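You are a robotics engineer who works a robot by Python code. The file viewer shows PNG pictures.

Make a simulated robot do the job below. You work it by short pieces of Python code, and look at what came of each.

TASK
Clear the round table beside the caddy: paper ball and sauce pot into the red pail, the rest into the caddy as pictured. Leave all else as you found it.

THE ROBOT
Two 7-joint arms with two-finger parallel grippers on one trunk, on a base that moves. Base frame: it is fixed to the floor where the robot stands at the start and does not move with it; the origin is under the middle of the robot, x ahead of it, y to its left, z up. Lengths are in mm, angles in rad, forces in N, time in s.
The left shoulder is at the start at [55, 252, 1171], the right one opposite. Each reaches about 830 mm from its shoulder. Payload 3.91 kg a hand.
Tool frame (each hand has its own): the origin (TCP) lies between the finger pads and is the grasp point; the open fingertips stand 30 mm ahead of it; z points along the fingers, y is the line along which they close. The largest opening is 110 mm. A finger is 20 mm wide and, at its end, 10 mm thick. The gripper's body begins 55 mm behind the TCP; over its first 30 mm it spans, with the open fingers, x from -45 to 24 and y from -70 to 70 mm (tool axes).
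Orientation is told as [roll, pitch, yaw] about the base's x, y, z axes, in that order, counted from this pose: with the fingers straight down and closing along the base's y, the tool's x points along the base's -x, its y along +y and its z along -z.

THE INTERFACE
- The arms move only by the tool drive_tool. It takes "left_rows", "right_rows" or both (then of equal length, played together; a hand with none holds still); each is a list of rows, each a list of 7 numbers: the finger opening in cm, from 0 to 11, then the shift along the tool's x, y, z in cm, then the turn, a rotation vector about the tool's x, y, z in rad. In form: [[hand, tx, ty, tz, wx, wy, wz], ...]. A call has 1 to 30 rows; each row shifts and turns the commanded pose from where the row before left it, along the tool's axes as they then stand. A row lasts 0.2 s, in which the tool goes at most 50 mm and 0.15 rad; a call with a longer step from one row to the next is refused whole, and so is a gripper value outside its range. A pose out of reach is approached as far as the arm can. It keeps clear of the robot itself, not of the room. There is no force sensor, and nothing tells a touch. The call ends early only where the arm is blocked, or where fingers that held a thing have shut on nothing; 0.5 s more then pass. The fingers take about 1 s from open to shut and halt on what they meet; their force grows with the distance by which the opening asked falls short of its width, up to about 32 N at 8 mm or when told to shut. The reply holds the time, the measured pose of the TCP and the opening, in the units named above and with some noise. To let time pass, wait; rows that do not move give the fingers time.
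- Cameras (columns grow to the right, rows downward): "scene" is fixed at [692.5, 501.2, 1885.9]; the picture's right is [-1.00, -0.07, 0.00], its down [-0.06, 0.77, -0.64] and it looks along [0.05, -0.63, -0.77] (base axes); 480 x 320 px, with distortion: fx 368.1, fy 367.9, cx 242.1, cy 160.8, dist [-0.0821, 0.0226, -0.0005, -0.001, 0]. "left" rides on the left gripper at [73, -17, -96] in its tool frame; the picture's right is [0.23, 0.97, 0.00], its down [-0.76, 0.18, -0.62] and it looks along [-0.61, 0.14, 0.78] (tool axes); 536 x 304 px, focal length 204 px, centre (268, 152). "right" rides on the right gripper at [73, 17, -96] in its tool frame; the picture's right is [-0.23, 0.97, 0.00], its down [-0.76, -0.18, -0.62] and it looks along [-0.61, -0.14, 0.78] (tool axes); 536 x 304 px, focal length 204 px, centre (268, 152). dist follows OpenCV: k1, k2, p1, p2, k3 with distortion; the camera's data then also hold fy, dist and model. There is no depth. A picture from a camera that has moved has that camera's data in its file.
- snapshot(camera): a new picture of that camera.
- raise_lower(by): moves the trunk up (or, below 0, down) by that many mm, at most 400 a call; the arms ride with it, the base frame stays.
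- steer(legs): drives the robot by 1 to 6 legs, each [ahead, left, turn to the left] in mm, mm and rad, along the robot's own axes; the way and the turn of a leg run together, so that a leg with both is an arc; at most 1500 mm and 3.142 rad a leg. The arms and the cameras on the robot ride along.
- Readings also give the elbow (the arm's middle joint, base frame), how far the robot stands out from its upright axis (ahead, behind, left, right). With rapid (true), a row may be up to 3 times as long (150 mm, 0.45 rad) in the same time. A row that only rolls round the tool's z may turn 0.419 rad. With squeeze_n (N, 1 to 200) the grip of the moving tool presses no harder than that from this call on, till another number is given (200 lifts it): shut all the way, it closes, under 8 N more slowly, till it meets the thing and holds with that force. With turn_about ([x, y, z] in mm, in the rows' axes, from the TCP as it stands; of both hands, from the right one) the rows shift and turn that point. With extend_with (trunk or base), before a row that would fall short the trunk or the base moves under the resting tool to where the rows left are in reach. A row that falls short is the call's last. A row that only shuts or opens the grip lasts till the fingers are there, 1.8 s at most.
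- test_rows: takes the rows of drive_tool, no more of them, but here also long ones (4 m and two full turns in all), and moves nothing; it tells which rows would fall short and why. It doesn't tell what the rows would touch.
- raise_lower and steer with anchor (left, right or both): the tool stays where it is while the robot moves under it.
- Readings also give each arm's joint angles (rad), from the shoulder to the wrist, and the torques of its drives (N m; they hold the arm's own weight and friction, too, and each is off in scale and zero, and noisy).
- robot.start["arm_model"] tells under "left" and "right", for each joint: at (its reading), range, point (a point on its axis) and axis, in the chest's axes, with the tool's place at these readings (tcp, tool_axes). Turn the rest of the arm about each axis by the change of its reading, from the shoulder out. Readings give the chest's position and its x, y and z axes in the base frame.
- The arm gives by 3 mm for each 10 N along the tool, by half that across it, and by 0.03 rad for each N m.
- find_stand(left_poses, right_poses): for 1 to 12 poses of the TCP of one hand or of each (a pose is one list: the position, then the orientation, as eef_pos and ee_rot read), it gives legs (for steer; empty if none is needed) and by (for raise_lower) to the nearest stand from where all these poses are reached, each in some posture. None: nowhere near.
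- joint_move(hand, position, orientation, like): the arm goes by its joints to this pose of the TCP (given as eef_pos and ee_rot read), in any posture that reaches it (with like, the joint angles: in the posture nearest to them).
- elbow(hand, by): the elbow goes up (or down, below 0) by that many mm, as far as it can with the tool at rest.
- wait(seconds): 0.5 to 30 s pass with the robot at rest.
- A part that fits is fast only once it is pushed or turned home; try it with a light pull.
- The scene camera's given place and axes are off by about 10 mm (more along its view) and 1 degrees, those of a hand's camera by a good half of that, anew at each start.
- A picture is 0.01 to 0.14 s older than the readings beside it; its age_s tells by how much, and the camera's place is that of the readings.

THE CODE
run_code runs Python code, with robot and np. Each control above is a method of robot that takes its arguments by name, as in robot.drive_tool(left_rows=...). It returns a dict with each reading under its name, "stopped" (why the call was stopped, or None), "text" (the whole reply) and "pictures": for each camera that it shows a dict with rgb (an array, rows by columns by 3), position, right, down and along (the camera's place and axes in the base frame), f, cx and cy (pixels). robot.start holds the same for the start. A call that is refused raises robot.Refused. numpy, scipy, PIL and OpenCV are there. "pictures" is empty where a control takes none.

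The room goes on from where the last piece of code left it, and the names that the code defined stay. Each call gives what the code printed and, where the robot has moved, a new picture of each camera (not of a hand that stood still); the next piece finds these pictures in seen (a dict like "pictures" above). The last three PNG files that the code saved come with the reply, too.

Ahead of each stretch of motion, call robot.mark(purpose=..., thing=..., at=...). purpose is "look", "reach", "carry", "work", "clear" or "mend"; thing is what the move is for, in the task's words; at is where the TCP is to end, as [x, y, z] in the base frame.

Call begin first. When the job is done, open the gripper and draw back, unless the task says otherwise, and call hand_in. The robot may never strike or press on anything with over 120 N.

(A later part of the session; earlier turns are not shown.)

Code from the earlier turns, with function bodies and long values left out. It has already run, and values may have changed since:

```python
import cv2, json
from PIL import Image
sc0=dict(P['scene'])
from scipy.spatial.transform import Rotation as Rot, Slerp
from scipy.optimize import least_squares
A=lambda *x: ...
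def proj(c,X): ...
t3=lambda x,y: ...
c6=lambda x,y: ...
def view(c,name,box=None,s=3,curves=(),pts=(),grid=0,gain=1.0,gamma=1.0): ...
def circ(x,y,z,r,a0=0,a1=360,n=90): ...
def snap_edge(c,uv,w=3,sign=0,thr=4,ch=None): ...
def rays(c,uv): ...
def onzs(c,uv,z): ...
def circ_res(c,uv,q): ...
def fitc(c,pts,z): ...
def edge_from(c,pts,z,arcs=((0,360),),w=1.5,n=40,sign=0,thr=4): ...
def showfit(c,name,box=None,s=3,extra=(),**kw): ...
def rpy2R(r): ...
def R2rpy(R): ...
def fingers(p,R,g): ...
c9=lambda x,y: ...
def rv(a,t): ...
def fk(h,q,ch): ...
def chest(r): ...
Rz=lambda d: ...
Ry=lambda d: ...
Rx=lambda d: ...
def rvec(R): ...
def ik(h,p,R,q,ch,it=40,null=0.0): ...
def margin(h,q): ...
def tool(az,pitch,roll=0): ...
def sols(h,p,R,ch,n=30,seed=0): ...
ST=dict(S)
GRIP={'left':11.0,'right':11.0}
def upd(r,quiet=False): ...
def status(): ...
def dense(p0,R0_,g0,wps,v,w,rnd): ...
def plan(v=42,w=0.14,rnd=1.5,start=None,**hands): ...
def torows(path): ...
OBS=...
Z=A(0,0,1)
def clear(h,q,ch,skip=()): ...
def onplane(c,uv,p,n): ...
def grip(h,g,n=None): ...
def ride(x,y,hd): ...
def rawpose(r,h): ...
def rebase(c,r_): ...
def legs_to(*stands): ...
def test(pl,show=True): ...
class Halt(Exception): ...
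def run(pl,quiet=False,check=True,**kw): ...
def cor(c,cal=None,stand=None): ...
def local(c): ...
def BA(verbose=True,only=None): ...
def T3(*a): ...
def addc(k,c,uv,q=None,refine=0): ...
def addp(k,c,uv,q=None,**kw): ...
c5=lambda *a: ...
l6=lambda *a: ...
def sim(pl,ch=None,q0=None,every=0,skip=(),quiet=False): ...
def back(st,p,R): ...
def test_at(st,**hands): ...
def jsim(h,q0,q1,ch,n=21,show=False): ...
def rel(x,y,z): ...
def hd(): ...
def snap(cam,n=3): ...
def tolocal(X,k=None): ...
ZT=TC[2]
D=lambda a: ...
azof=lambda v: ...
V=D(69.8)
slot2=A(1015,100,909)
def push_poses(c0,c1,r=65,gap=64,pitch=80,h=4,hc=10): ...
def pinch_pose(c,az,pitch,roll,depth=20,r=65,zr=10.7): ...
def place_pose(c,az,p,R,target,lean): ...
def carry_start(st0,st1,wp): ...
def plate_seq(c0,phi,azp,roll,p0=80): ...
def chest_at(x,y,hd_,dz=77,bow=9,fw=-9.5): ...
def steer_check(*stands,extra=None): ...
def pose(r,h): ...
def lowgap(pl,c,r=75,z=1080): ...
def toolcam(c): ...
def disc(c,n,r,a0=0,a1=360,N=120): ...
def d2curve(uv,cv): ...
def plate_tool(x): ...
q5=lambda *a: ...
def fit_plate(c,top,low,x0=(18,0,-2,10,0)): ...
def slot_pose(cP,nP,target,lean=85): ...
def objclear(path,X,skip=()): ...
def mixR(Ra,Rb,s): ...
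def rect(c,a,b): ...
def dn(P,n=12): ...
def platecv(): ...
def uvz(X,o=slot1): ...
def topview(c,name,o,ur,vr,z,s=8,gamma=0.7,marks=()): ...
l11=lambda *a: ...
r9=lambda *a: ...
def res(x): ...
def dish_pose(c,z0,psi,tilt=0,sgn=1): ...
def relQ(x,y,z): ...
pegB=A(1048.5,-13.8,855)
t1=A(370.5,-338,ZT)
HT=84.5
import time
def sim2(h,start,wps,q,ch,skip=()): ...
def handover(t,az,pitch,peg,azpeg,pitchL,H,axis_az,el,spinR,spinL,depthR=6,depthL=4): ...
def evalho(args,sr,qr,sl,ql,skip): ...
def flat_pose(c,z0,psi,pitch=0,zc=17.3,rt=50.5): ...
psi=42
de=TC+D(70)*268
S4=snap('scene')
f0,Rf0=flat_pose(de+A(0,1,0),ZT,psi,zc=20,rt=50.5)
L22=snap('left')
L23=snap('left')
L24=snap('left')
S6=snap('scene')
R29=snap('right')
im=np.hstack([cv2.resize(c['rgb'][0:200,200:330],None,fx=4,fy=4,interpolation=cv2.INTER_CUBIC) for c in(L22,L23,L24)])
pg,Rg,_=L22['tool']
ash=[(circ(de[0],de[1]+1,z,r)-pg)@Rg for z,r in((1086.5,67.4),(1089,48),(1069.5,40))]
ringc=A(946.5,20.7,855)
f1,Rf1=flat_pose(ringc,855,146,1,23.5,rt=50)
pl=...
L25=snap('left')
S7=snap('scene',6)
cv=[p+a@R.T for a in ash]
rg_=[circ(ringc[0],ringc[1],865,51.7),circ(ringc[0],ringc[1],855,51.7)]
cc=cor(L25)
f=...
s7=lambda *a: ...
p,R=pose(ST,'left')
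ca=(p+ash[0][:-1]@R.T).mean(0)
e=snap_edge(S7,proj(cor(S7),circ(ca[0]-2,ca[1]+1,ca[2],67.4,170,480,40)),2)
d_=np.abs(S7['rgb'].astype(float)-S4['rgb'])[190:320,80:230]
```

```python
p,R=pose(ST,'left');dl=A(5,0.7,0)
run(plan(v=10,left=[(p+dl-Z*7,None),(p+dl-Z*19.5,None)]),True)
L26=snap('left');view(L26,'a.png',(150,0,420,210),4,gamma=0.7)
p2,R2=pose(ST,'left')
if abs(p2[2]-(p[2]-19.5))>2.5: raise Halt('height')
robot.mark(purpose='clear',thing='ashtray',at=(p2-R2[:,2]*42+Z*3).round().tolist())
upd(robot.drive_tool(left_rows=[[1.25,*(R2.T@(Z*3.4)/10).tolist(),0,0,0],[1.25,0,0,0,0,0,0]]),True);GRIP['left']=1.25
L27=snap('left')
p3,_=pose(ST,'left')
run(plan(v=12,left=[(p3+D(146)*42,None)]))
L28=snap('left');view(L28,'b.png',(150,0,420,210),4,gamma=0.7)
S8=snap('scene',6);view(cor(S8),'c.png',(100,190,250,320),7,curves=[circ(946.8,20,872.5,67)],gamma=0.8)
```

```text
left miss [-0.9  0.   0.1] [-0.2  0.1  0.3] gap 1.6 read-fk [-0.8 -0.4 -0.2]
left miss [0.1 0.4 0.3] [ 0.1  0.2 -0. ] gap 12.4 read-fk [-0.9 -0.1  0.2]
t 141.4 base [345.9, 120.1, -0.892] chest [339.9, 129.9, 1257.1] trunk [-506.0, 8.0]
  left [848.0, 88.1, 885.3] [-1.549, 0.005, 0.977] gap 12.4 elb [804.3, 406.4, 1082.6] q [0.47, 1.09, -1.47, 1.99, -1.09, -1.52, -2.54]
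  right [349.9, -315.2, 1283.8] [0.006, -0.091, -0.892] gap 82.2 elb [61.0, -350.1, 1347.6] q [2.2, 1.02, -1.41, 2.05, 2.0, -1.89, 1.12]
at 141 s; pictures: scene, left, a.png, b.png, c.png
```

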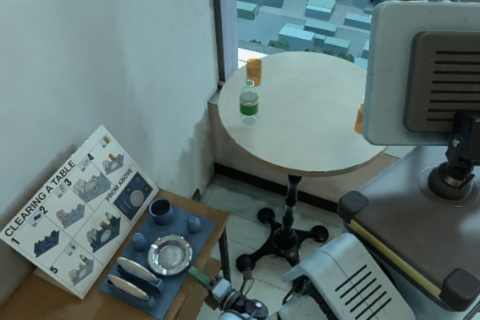

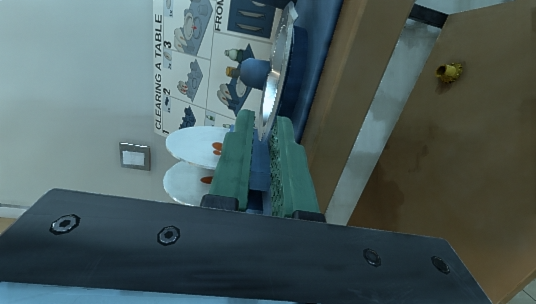

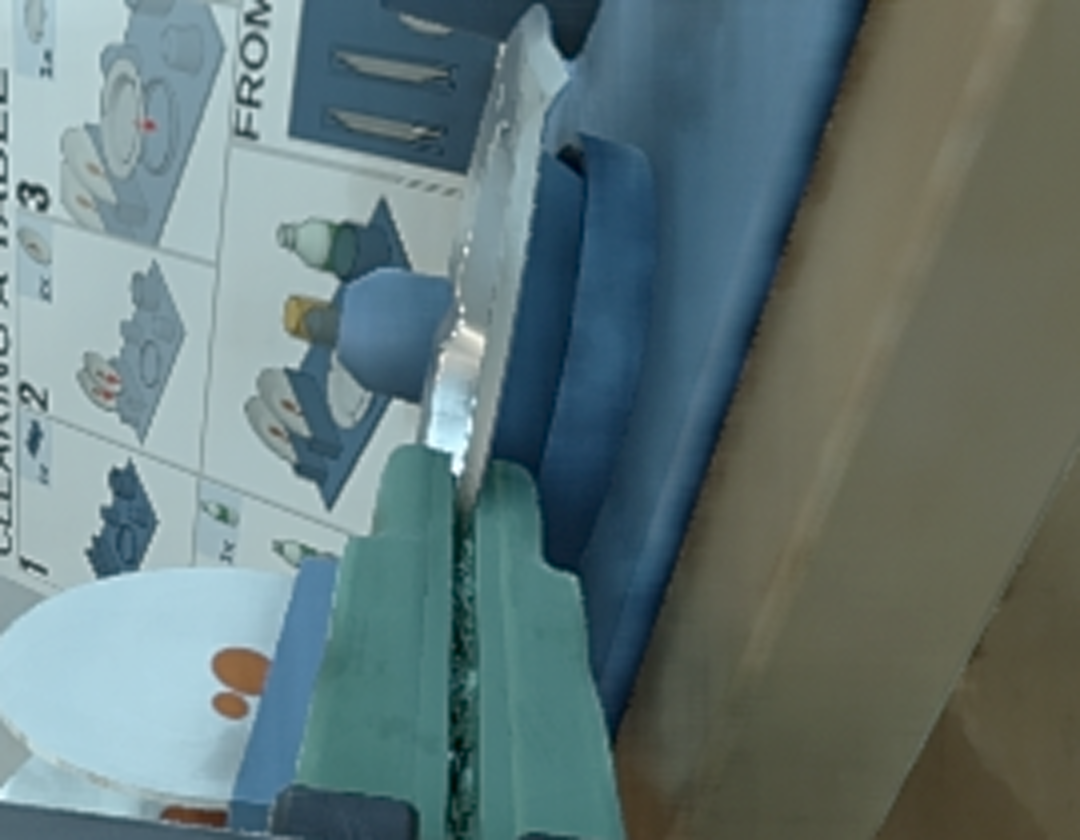

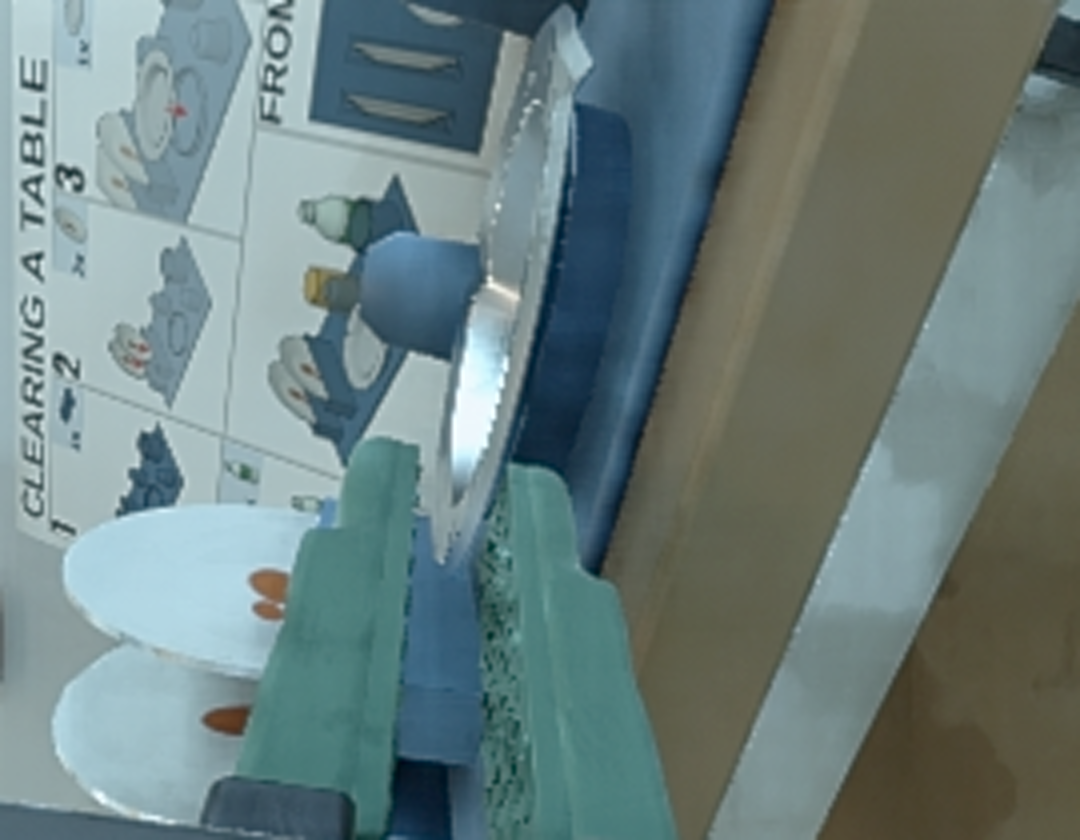

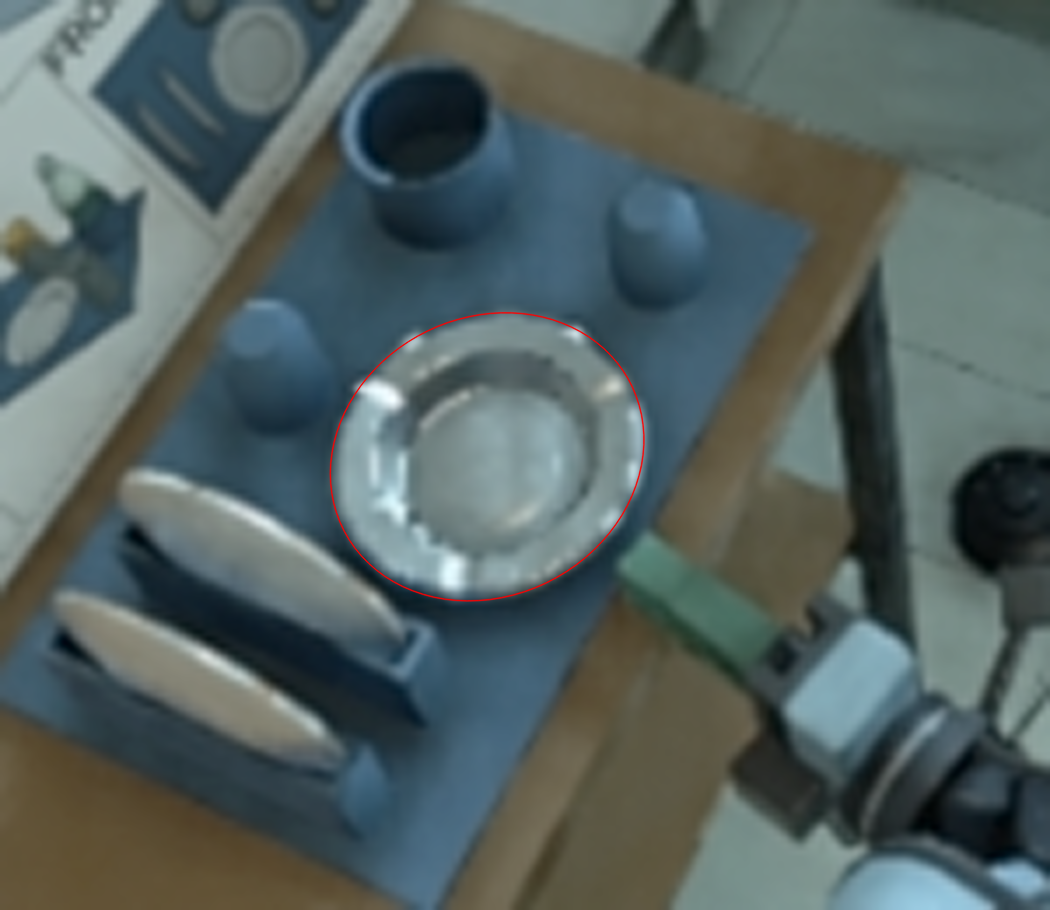

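```python
stQ=(*ST['robot x, y, heading'][:2],hd());chQ=chest(ST);OBS['dish']=(946.8,20,68,855,876)
sr=(*pose(ST,'right'),8.2);qr=np.array(ST['right_joint angles']);sl=(*pose(ST,'left'),1.25);ql=np.array(ST['left_joint angles'])
t0=time.time();rg=np.random.default_rng(2);out=[]
while time.time()-t0<45:
    x=[rg.uniform(*b) for b in[(400,560),(-60,120),(1220,1380),(0,55),(-20,25),(-50,50),(-60,60),(-40,50),(70,90)]]
    args=(t1,-51,90,pegB,x[7],x[8],relQ(*x[:3]),x[3],x[4],x[5],x[6]);cc_,i=evalho(args,sr,qr,sl,ql,('t1','side','plates','pegF','dish'));out.append((cc_,np.round(x),i))
out.sort(key=lambda t:t[0]);print(len(out))
for o in out[:8]:print(round(o[0],1),o[1],[q.round(2) for q in o[2][:3]],[tuple(map(float,i)) for i in o[2][3:]])
```

```text
873
15.5 [ 513.   -4. 1252.   15.    0.   33.    5.  -11.   73.] [array([ 1.57,  0.81, -1.38,  1.93,  1.93, -0.12,  1.71]), array([ 1.28,  0.37, -0.72,  1.31, -0.89,  1.16, -2.55]), array([ 1.35,  0.95, -1.4 ,  1.33, -2.02,  1.25, -2.  ])] [(0.0, 0.11, 101.0, 0.12, 21.0), (0.001, 0.07, 67.0, 0.03, 22.0), (0.001, 0.41, 67.0, 1.16, 21.0)]
15.6 [ 530.  -27. 1302.   48.   -3.   24.  -16.  -21.   79.] [array([ 1.51,  0.49, -0.95,  1.21,  2.53, -1.21,  0.87]), array([ 1.47,  0.63, -1.14,  1.75, -1.  ,  0.26, -2.53]), array([ 1.44,  0.94, -1.52,  1.24, -1.83,  1.22, -2.27])] [(0.0, 0.11, 76.0, 1.21, 19.0), (0.001, 0.03, 69.0, 0.06, 19.0), (0.001, 0.47, 69.0, 0.26, 20.0)]
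15.6 [ 525.   27. 1356.   38.   -9.    9.   19.  -22.   89.] [array([ 1.66,  0.47, -1.01,  1.37,  2.31, -0.96,  0.94]), array([ 1.39,  0.53, -0.79,  1.44, -0.66,  0.9 , -2.25]), array([ 1.44,  0.85, -1.47,  1.03, -1.69,  1.36, -2.45])] [(0.0, 0.11, 95.0, 0.96, 18.0), (0.015, 0.03, 110.0, 0.09, 22.0), (0.001, 0.36, 82.0, 0.9, 20.0)]
15.7 [ 530.   -5. 1273.   42.   -3.  -13.   -7.  -21.   78.] [array([ 1.41,  0.5 , -0.91,  1.36,  2.4 , -1.04,  0.29]), array([ 1.22,  0.55, -0.82,  1.68, -1.07,  0.58, -2.49]), array([ 1.34,  0.93, -1.36,  1.24, -1.91,  1.27, -2.28])] [(0.0, 0.11, 49.0, 1.02, 19.0), (0.0, 0.05, 81.0, 0.12, 19.0), (0.001, 0.48, 77.0, 0.58, 20.0)]
15.8 [ 511.  -47. 1359.   21.   -8.   40.    7.  -30.   78.] [array([ 1.75,  0.82, -1.18,  1.75,  2.21, -0.62,  1.76]), array([ 1.51,  0.37, -0.93,  1.3 , -0.6 ,  0.92, -2.5 ]), array([ 1.43,  0.95, -1.5 ,  1.25, -1.81,  1.2 , -2.44])] [(0.0, 0.11, 153.0, 0.62, 20.0), (0.011, 0.03, 60.0, 0.03, 22.0), (0.001, 0.5, 60.0, 0.92, 20.0)]
15.8 [ 522.  -11. 1263.   51.   -9.    7.   16.   20.   85.] [array([ 1.51,  0.46, -1.  ,  1.19,  2.47, -1.27,  0.56]), array([ 1.28,  0.65, -1.04,  1.77, -0.83,  0.32, -2.26]), array([ 1.5 ,  0.85, -1.59,  1.08, -1.71,  1.32, -1.65])] [(0.0, 0.11, 74.0, 1.26, 18.0), (0.007, 0.03, 92.0, 0.03, 19.0), (0.001, 0.47, 73.0, 0.32, 21.0)]
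15.9 [ 519.   62. 1283.   36.  -13.   10.   24.  -22.   75.] [array([ 1.58,  0.47, -1.11,  1.49,  2.19, -0.82,  1.  ]), array([ 1.16,  0.66, -0.71,  1.65, -0.84,  0.75, -2.08]), array([ 1.34,  0.96, -1.37,  1.31, -1.97,  1.22, -2.23])] [(0.0, 0.11, 49.0, 0.82, 18.0), (0.001, 0.04, 136.0, 0.03, 20.0), (0.001, 0.51, 76.0, 0.75, 20.0)]
15.9 [ 549.   50. 1352.   43.  -18.   38.   20.    4.   80.] [array([ 1.8 ,  0.3 , -1.1 ,  1.02,  2.34, -1.2 ,  1.33]), array([ 1.21,  0.51, -0.61,  1.57, -0.91,  0.7 , -2.1 ]), array([ 1.39,  0.89, -1.41,  1.18, -1.9 ,  1.35, -1.86])] [(0.0, 0.11, 97.0, 1.2, 18.0), (0.001, 0.03, 114.0, 0.07, 20.0), (0.001, 0.41, 77.0, 0.7, 21.0)]
at 141 s; pictures: none, as the robot has not moved
```

```python
R30=snap('right');cc=cor(R30);e=snap_edge(R30,proj(cc,circ(t1[0],t1[1],1152.4,29.3,-150,50,20)),1.5);print(fitc(cc,e,1152.4))
G,Hh,Lh,Pp,ax=handover(t1,-51,90,pegB,-20,88,relQ(525,0,1310),39,0,15,5)
lpre=(Lh[0]+ax*62,Lh[1],8.0);lmid=(A(850,10,1100),mixR(sl[1],Lh[1],.3),5)
lw=[(sl[0]+Z*110-D(-34)*8,None),lmid,lpre]
ok=test(plan(left=lw+[Lh,(Lh[0]+ax*70,None),(Pp[0]+Z*120,Pp[1]),Pp])) and test(plan(right=[(G[0]+Z*60,G[1]),G,(G[0]+Z*70,None),Hh]))
if not ok: raise Halt
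robot.mark(purpose='reach',thing='near tumbler',at=G[0].round().tolist())
pl=plan(left=lw[:2],right=[(G[0]+Z*70,G[1]),(*G,None,0.7)]);sim(pl,skip=('t1',));run(pl)
g=grip('right',0,22)
R31=snap('right');view(cor(R31),'a.png',s=2,curves=[circ(t1[0],t1[1],1152.4,29.1),circ(t1[0],t1[1],ZT,25.5)])
```

```text
[ 370.645 -339.253 1152.4     28.496]
every row is in reach
every row is in reach
left rows 9 err 0.001 margin 0.07 q2min 1.09 clear (62, 'body/side') q [ 0.75  1.55 -1.21  2.42 -0.85 -0.77 -2.6 ] elb [ 824.  460. 1231.]
right rows 9 err 0.001 margin 0.12 q2min 1.01 clear (133, 'body/table') q [ 2.02  1.04 -1.66  2.09  1.79 -1.64  1.06] elb [  64. -361. 1309.]
left miss [-0.   0.1  0.5] [-0.1 -0.2  0.2] gap 50.9 read-fk [-0.1 -0.6 -0.2]
right miss [-1.2  0.9  0.9] [-0.2 -0.1 -0.1] gap 82.2 read-fk [ 0.5 -0.4 -0.5]
t 144.0 base [345.9, 120.1, -0.892] chest [339.2, 129.7, 1256.6] trunk [-506.0, 8.0]
  left [849.9, 9.5, 1100.3] [-1.541, 0.028, 0.431] gap 50.9 elb [825.6, 460.0, 1227.2] q [0.79, 1.55, -1.24, 2.42, -0.85, -0.77, -2.6]
  right [369.8, -337.5, 1146.8] [-0.002, -0.003, -0.892] gap 82.2 elb [63.0, -362.9, 1295.8] q [1.96, 1.04, -1.56, 2.1, 1.77, -1.68, 1.08]
right gap 56.9 pos [369.9, -337.5, 1146.7]
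at 145 s; pictures: scene, right, left, a.png
```

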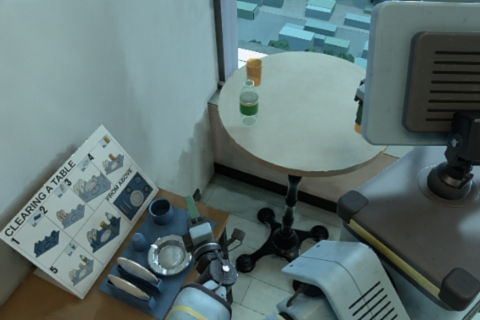

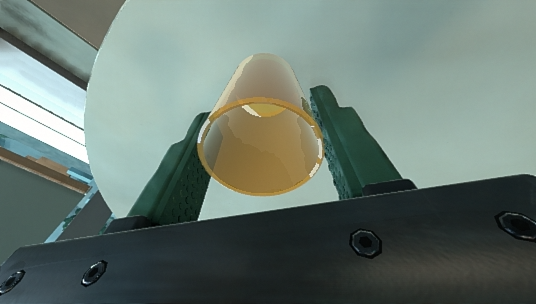

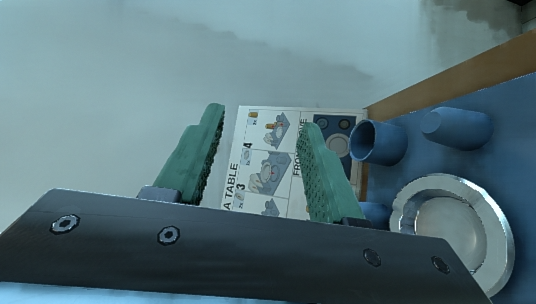

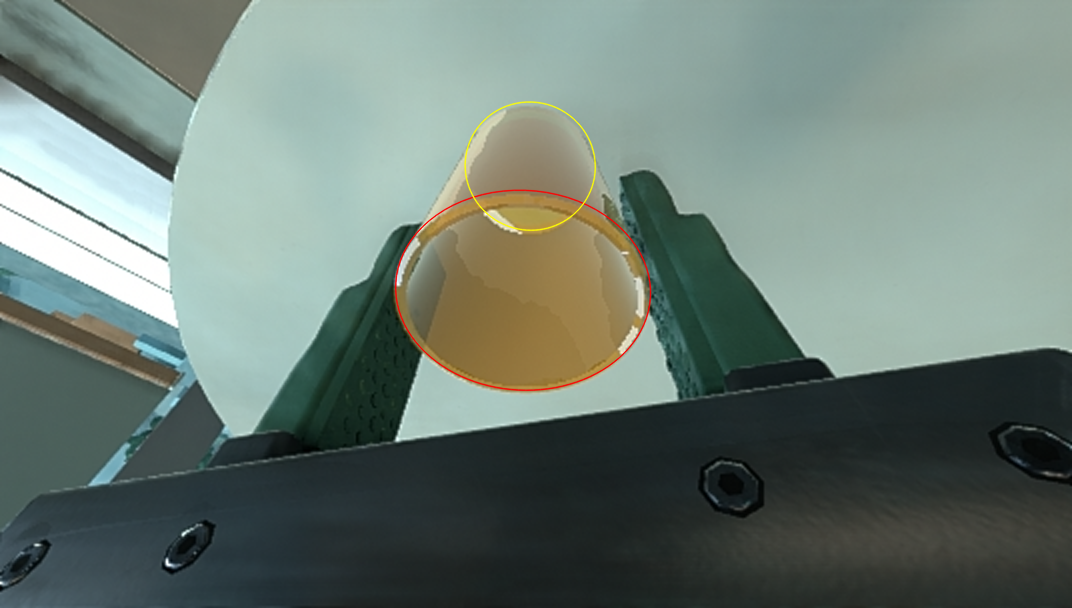

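```python
OBS.pop('t1')
pg,Rg,_=R31['tool'];tumR=[(circ(t1[0]+.3,t1[1]-.4,z,r)-pg)@Rg for z,r in((1152.4,29.0),(ZT,25.5))]
robot.mark(purpose='carry',thing='near tumbler',at=Hh[0].round().tolist())
p,R=pose(ST,'right');pl_,Rl_=pose(ST,'left')
pl=plan(right=[(p+Z*70,None),Hh],left=[(A(850,-110,1230),mixR(Rl_,Lh[1],.5)),lpre]);sim(pl);print(objclear(pl['right'][2:],np.vstack(tumR)[::6]),objclear(pl['left'],np.vstack(fingers(0*Z,np.eye(3),80))))
run(pl)
L29=snap('left');R32=snap('right');p,R=pose(ST,'right');cv=[p+a@R.T for a in tumR]
view(cor(L29),'a.png',curves=cv+fingers(*Lh,80));view(cor(R32),'b.png',curves=cv+fingers(*pose(ST,'left'),ST['left_finger_gap']))
```

```text
right rows 15 err 0.001 margin 0.25 q2min 0.53 clear (57, 'upper/table') q [ 1.44  0.53 -0.91  1.44  2.4  -0.91  0.85] elb [ 226. -364. 1184.]
left rows 15 err 0.001 margin 0.09 q2min 0.63 clear (95, 'body/plates') q [ 1.38  0.63 -0.81  1.47 -0.74  0.99 -2.46] elb [ 857.  174. 1176.]
(48, 'table') (90, 'bottle')
right miss [ 0.3 -1.7 -0.7] [ 0.1  0.1 -0.2] gap 56.9 read-fk [-0.3  0.2  0.6]
left miss [-0.9 -0.6 -0.8] [-0.1  0.1 -0.2] gap 78.5 read-fk [0.1 0.1 0.5]
t 148.9 base [345.9, 120.1, -0.892] chest [339.5, 129.4, 1256.2] trunk [-506.0, 8.0]
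  left [752.6, -225.9, 1309.7] [-1.57, 0.087, -0.858] gap 78.5 elb [863.8, 180.0, 1190.8] q [1.44, 0.67, -0.94, 1.47, -0.62, 0.94, -2.53]
  right [647.3, -312.8, 1309.9] [1.57, 0.263, -0.893] gap 56.9 elb [219.8, -366.9, 1196.5] q [1.48, 0.55, -0.98, 1.44, 2.48, -0.88, 0.8]
at 149 s; pictures: scene, right, left, a.png, b.png
```

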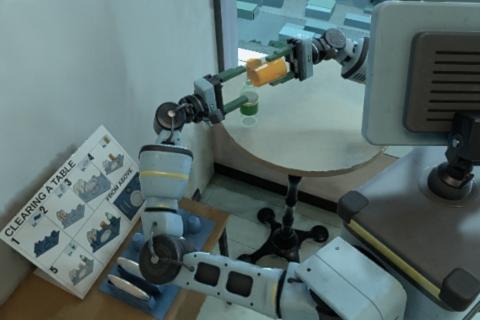

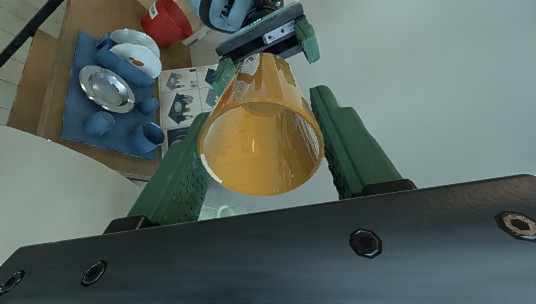

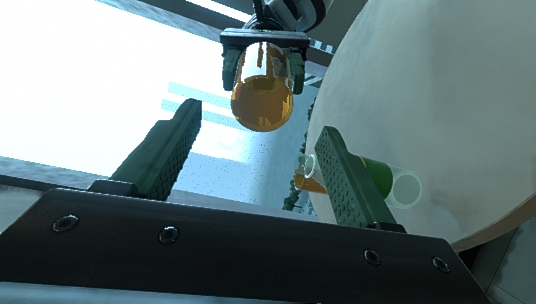

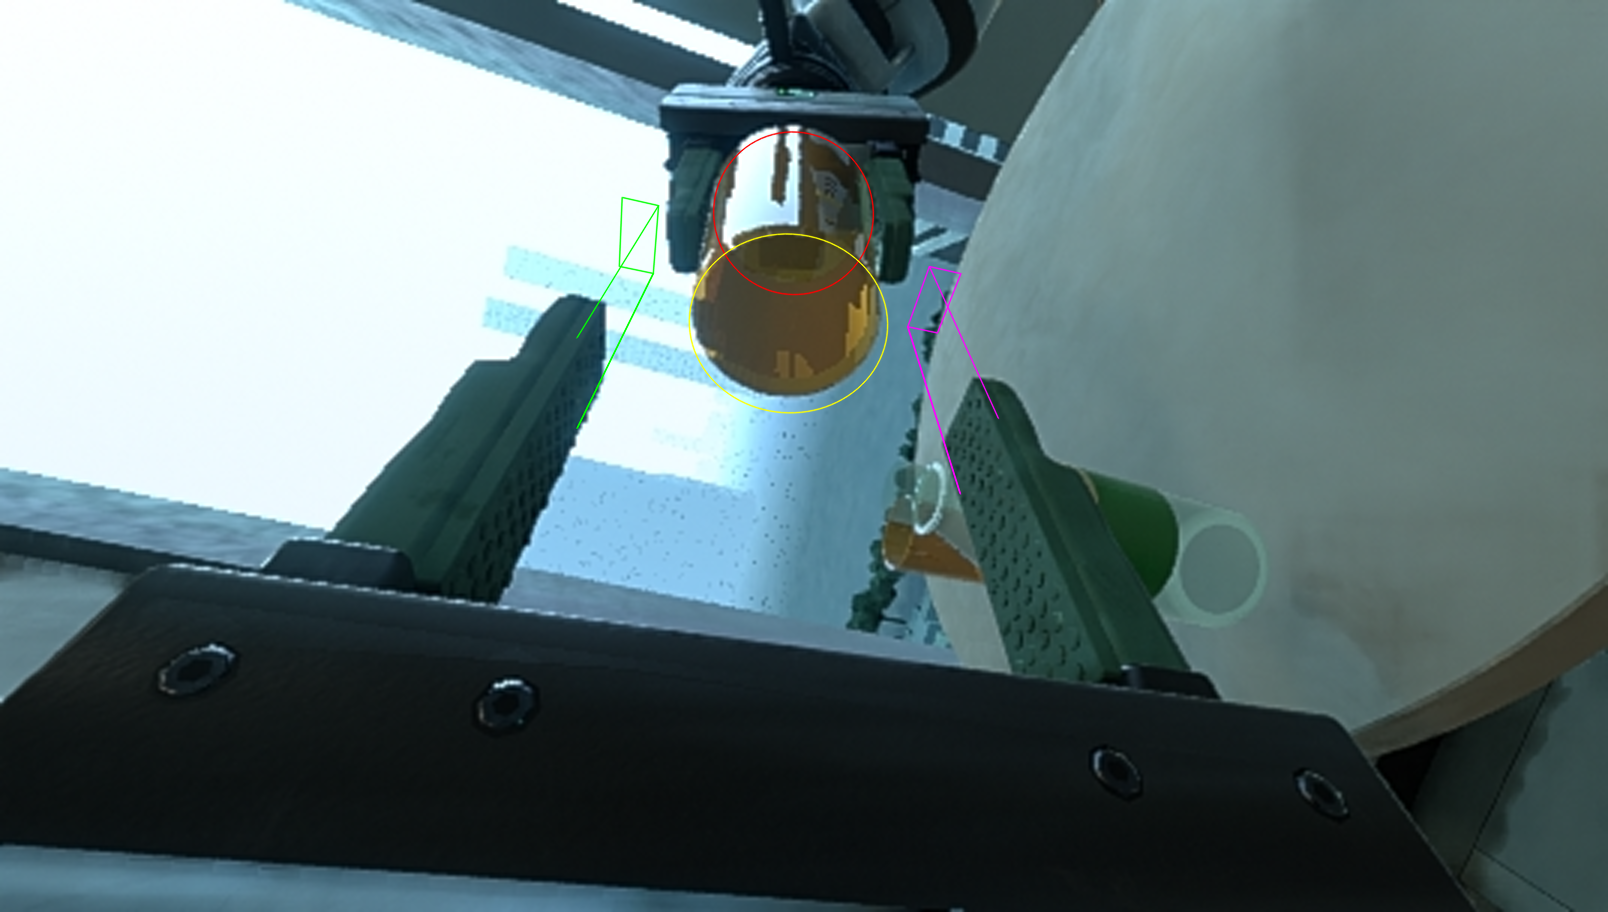

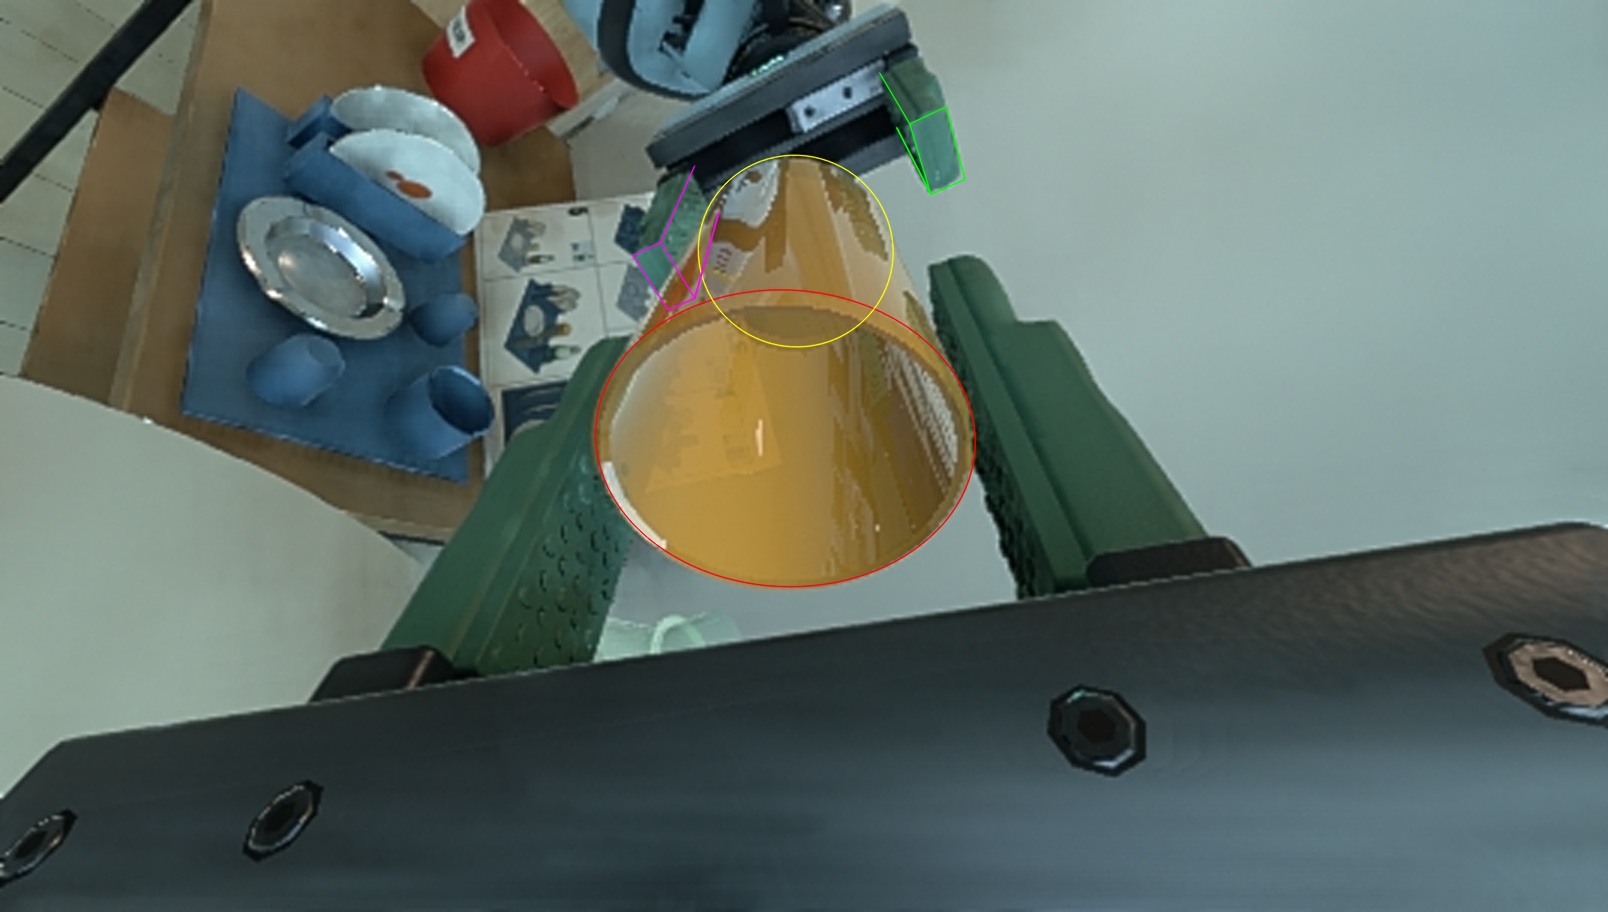

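```python
p,R=pose(ST,'right');Bc=(p+tumR[1][:-1]@R.T).mean(0);tgt=Bc-ax*6;print(tgt-Lh[0])
robot.mark(purpose='reach',thing='near tumbler',at=tgt.round().tolist())
run(plan(v=24,left=[(tgt,Lh[1])]),True)
g=grip('left',0,22)
L30=snap('left');p,R=pose(ST,'right');cv=[p+a@R.T for a in tumR];view(cor(L30),'a.png',curves=cv,s=2)
if not 46<g<58: raise Halt('gap')
pg,Rg,_=L30['tool'];tumL=[(c-pg)@Rg for c in cv]
robot.mark(purpose='clear',thing='near tumbler',at=p.round().tolist())
grip('right',8.2)
L31=snap('left');R33=snap('right');view(toolcam(L31),'b.png',(130,0,400,230),4,curves=tumL,grid=10);view(cor(R33),'c.png',s=2,curves=cv);print(ST['left_finger_gap'],[c[:-1].mean(0) for c in tumL])
```

```text
[ 0.579 -3.848 -0.724]
left miss [ 0.2 -1.1 -1.6] [ 0. -0. -0.] gap 78.5 read-fk [ 0.2 -0.7  0.1]
left gap 52.2 pos [707.3, -267.6, 1309.3]
right gap 81.9 pos [649.4, -313.6, 1309.0]
52.2 [array([ 2.54 , -0.373, 79.302]), array([-0.158, -0.481, -5.189])]
at 153 s; pictures: scene, right, left, a.png, b.png, c.png
```

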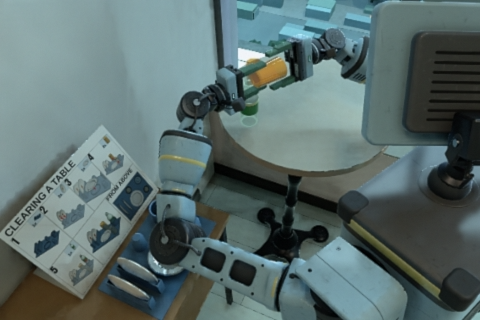

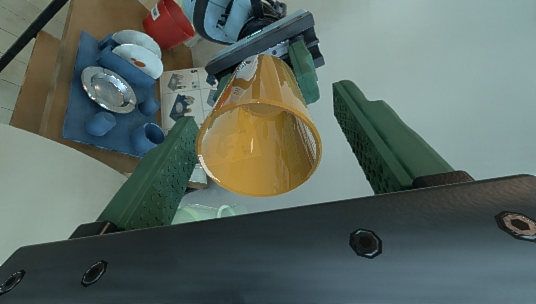

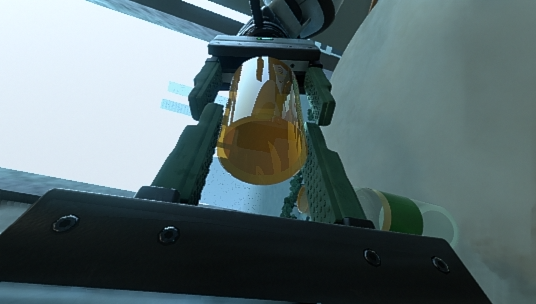

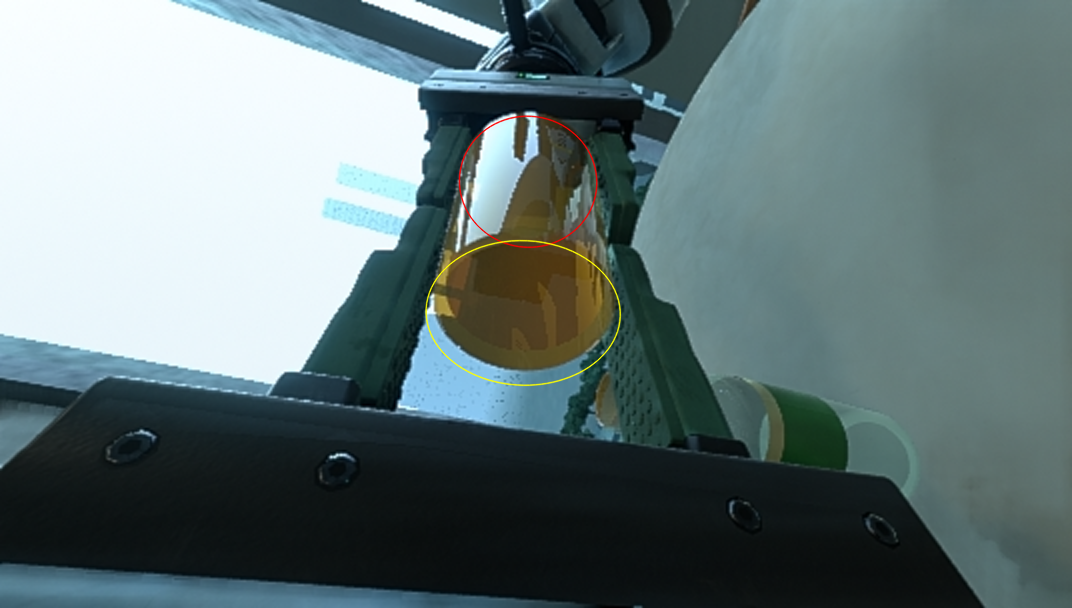

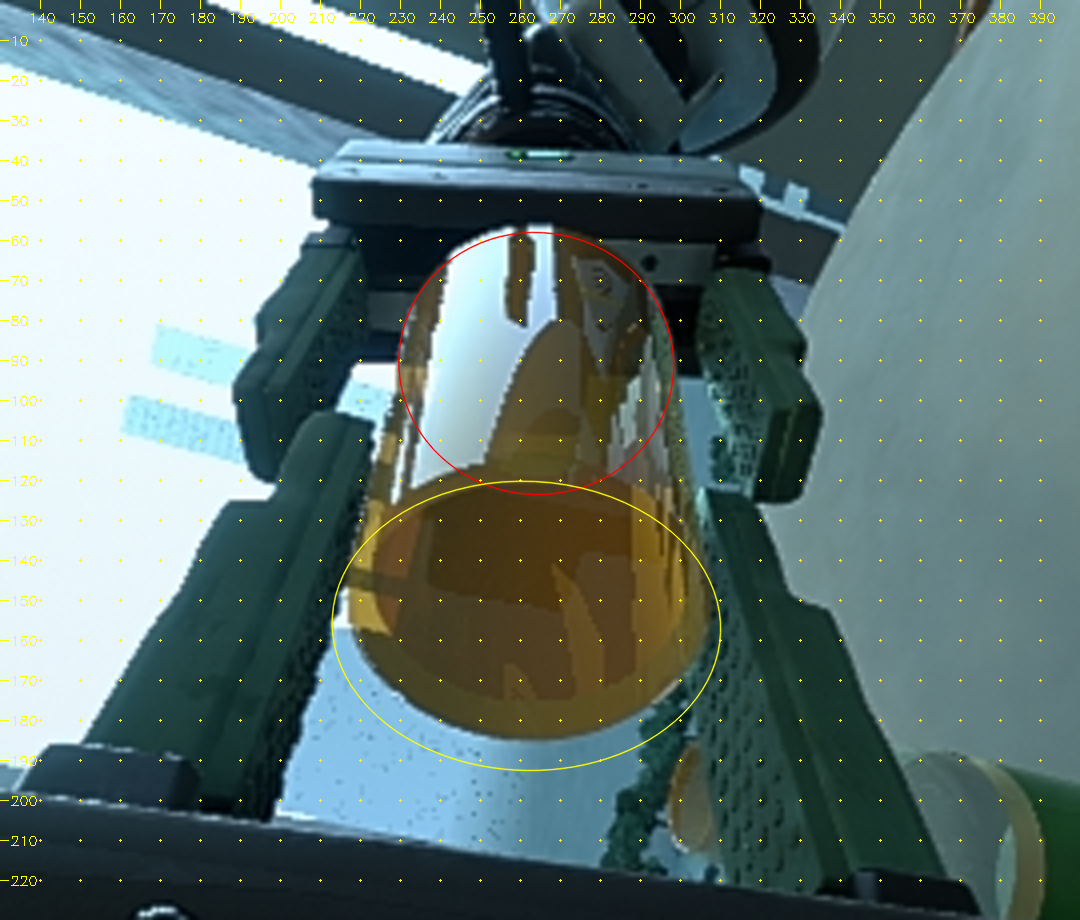

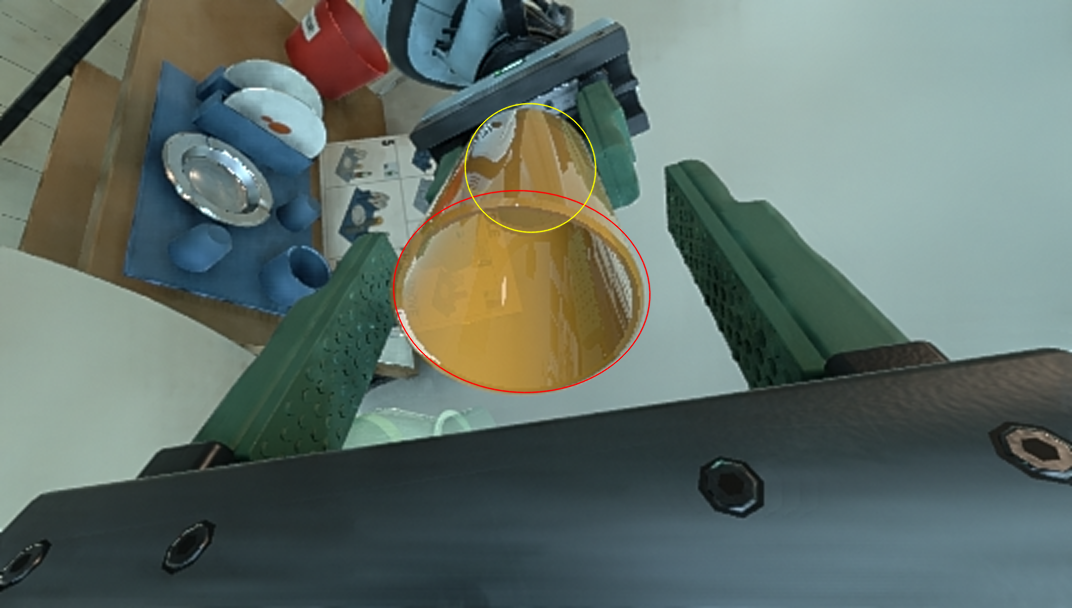

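```python
q4=lambda *a:np.array(a,float).reshape(-1,2)/4+A(130,0)
RB,RR=24.3,28.8
def tum(x):
    a=Ry(x[3])@Rx(x[4])@Z;b=A(*x[:3]);return b,a
def tumcv(x):
    b,a=tum(x);return [disc(b+a*HT,a,RR),disc(b,a,RB)]
def fit_tum(c,rim,base,x0=(2,0,-3,1,0)):
    tc=toolcam(c)
    def res(x):
        cv=tumcv(x);b,a=tum(x);return np.r_[d2curve(rim,proj(tc,cv[0])),d2curve(base,proj(tc,cv[1])),(x[2]-x0[2])/2,(b+a*30)[1]/1]
    f=least_squares(res,x0);print(f.x,f.fun.round(1));return f.x
xt=fit_tum(L31,q4(448,258,490,232,540,226,600,241,650,290,412,310),q4(347,600,390,690,470,730,545,739,640,718,700,655,712,590,400,503,470,468))
def peg_pose(xt,peg,az):
    b,a=tum(xt);R=tool(az,90);w=R@a;R=Rot.from_rotvec(np.cross(w,-Z)/max(1e-9,np.linalg.norm(np.cross(w,-Z)))*np.arccos(-w[2])).as_matrix()@R
    return peg-R@(b+a*HT),R
pp_,Rpp=peg_pose(xt,pegB,-20);print(pp_)
p,R=pose(ST,'left');pr_,Rr_=pose(ST,'right')
t2=A(718.5,-554.7,ZT);G2=(t2+Z*(HT-14),tool(-43,42))
lw=[(p+ax*65,None),(A(930,-90,1220),mixR(R,Rpp,.8)),(pp_+Z*150,Rpp),(pp_+Z*68,None,None,.7)]
rw=[(pr_-ax*25,None,None,0.25),(A(620,-440,1270),mixR(Rr_,G2[1],.7)),(G2[0]-G2[1][:,2]*80,G2[1])]
pl=plan(left=lw,right=rw);sim(pl);test(pl)
print(objclear(pl['left'],np.vstack(tumcv(xt))[::6],skip=('pegB',)),objclear(pl['right'],np.vstack(fingers(0*Z,np.eye(3),82))))
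for a,b in list(zip(pl['left'],pl['right']))[:7]:print((b[1].T@(a[0]+a[1]@A(3,0,81)-b[0])).round())
```

```text
[ 1.714 -0.303 -1.675  0.911  0.007] [ 0.1 -0.3  0.1 -0.1  0.6  0.3 -0.5 -0.2  0.8  0.7 -0.7 -0.   0.   0.2  0.1  0.7 -0.3]
[1050.24   -14.11   937.852]
left rows 20 err 0.001 margin 0.30 q2min 0.54 clear (74, 'body/plates') q [ 1.64  0.89 -1.61  1.09 -1.58  1.44 -2.4 ] elb [ 880.  244. 1232.]
right rows 20 err 0.001 margin 0.42 q2min 0.41 clear (46, 'upper/table') q [ 1.73  0.41 -1.36  1.2   0.97 -1.11  0.72] elb [ 275. -357. 1260.]
every row is in reach
(30, 'plates') (33, 't2')
[-1. -1. -8.]
[-1. -1.  8.]
[-2. -2. 52.]
[ -6. -13.  91.]
[ -8. -27. 126.]
[  2. -30. 164.]
[ 19. -24. 203.]
at 153 s; pictures: scene
```

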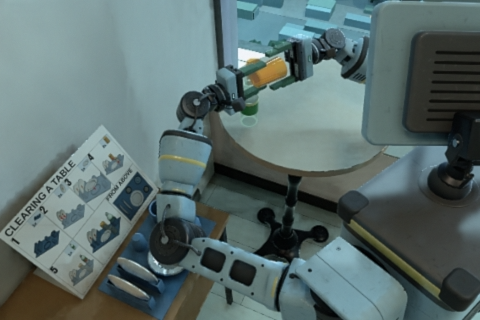

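```python
robot.mark(purpose='carry',thing='near tumbler',at=pp_.round().tolist())
run(pl)
L32=snap('left');S9=snap('scene',6);R34=snap('right')
def pegcv(pg): return [circ(pg[0],pg[1],907.4,11),circ(pg[0],pg[1],855,22.7)]
p,R=pose(ST,'left');cv=[p+a@R.T for a in tumcv(xt)];print(cv[0][:-1].mean(0)-pegB)
view(cor(L32),'a.png',curves=cv+pegcv(pegB)+[circ(997.3,-122.6,909.2,35.7)],gamma=0.8);view(cor(S9),'b.png',(90,180,210,290),9,curves=cv+pegcv(pegB),gamma=0.7)
view(cor(R34),'c.png',curves=[circ(t2[0],t2[1],1152.4,28.8),circ(t2[0],t2[1],ZT,24.3)]+fingers(*G2,82))
```

```text
left miss [-0.1  1.6  0.7] [0.2 0.1 0. ] gap 52.2 read-fk [-0.1  1.   0.5]
right miss [-1.   1.2 -0.7] [ 0.1 -0.1  0. ] gap 81.9 read-fk [-0.3  0.6 -0.3]
t 157.4 base [345.8, 120.1, -0.892] chest [339.2, 129.2, 1257.3] trunk [-506.0, 8.0]
  left [1050.0, -11.5, 1007.1] [0.002, -0.014, -0.348] gap 52.2 elb [880.4, 245.5, 1235.0] q [1.65, 0.89, -1.63, 1.09, -1.57, 1.44, -2.4]
  right [673.7, -512.3, 1190.9] [0.004, -0.837, -0.753] gap 81.9 elb [268.3, -353.9, 1292.2] q [1.84, 0.42, -1.57, 1.21, 1.09, -1.0, 0.8]
[-0.227  1.836 68.727]
at 157 s; pictures: scene, right, left, a.png, b.png, c.png
```

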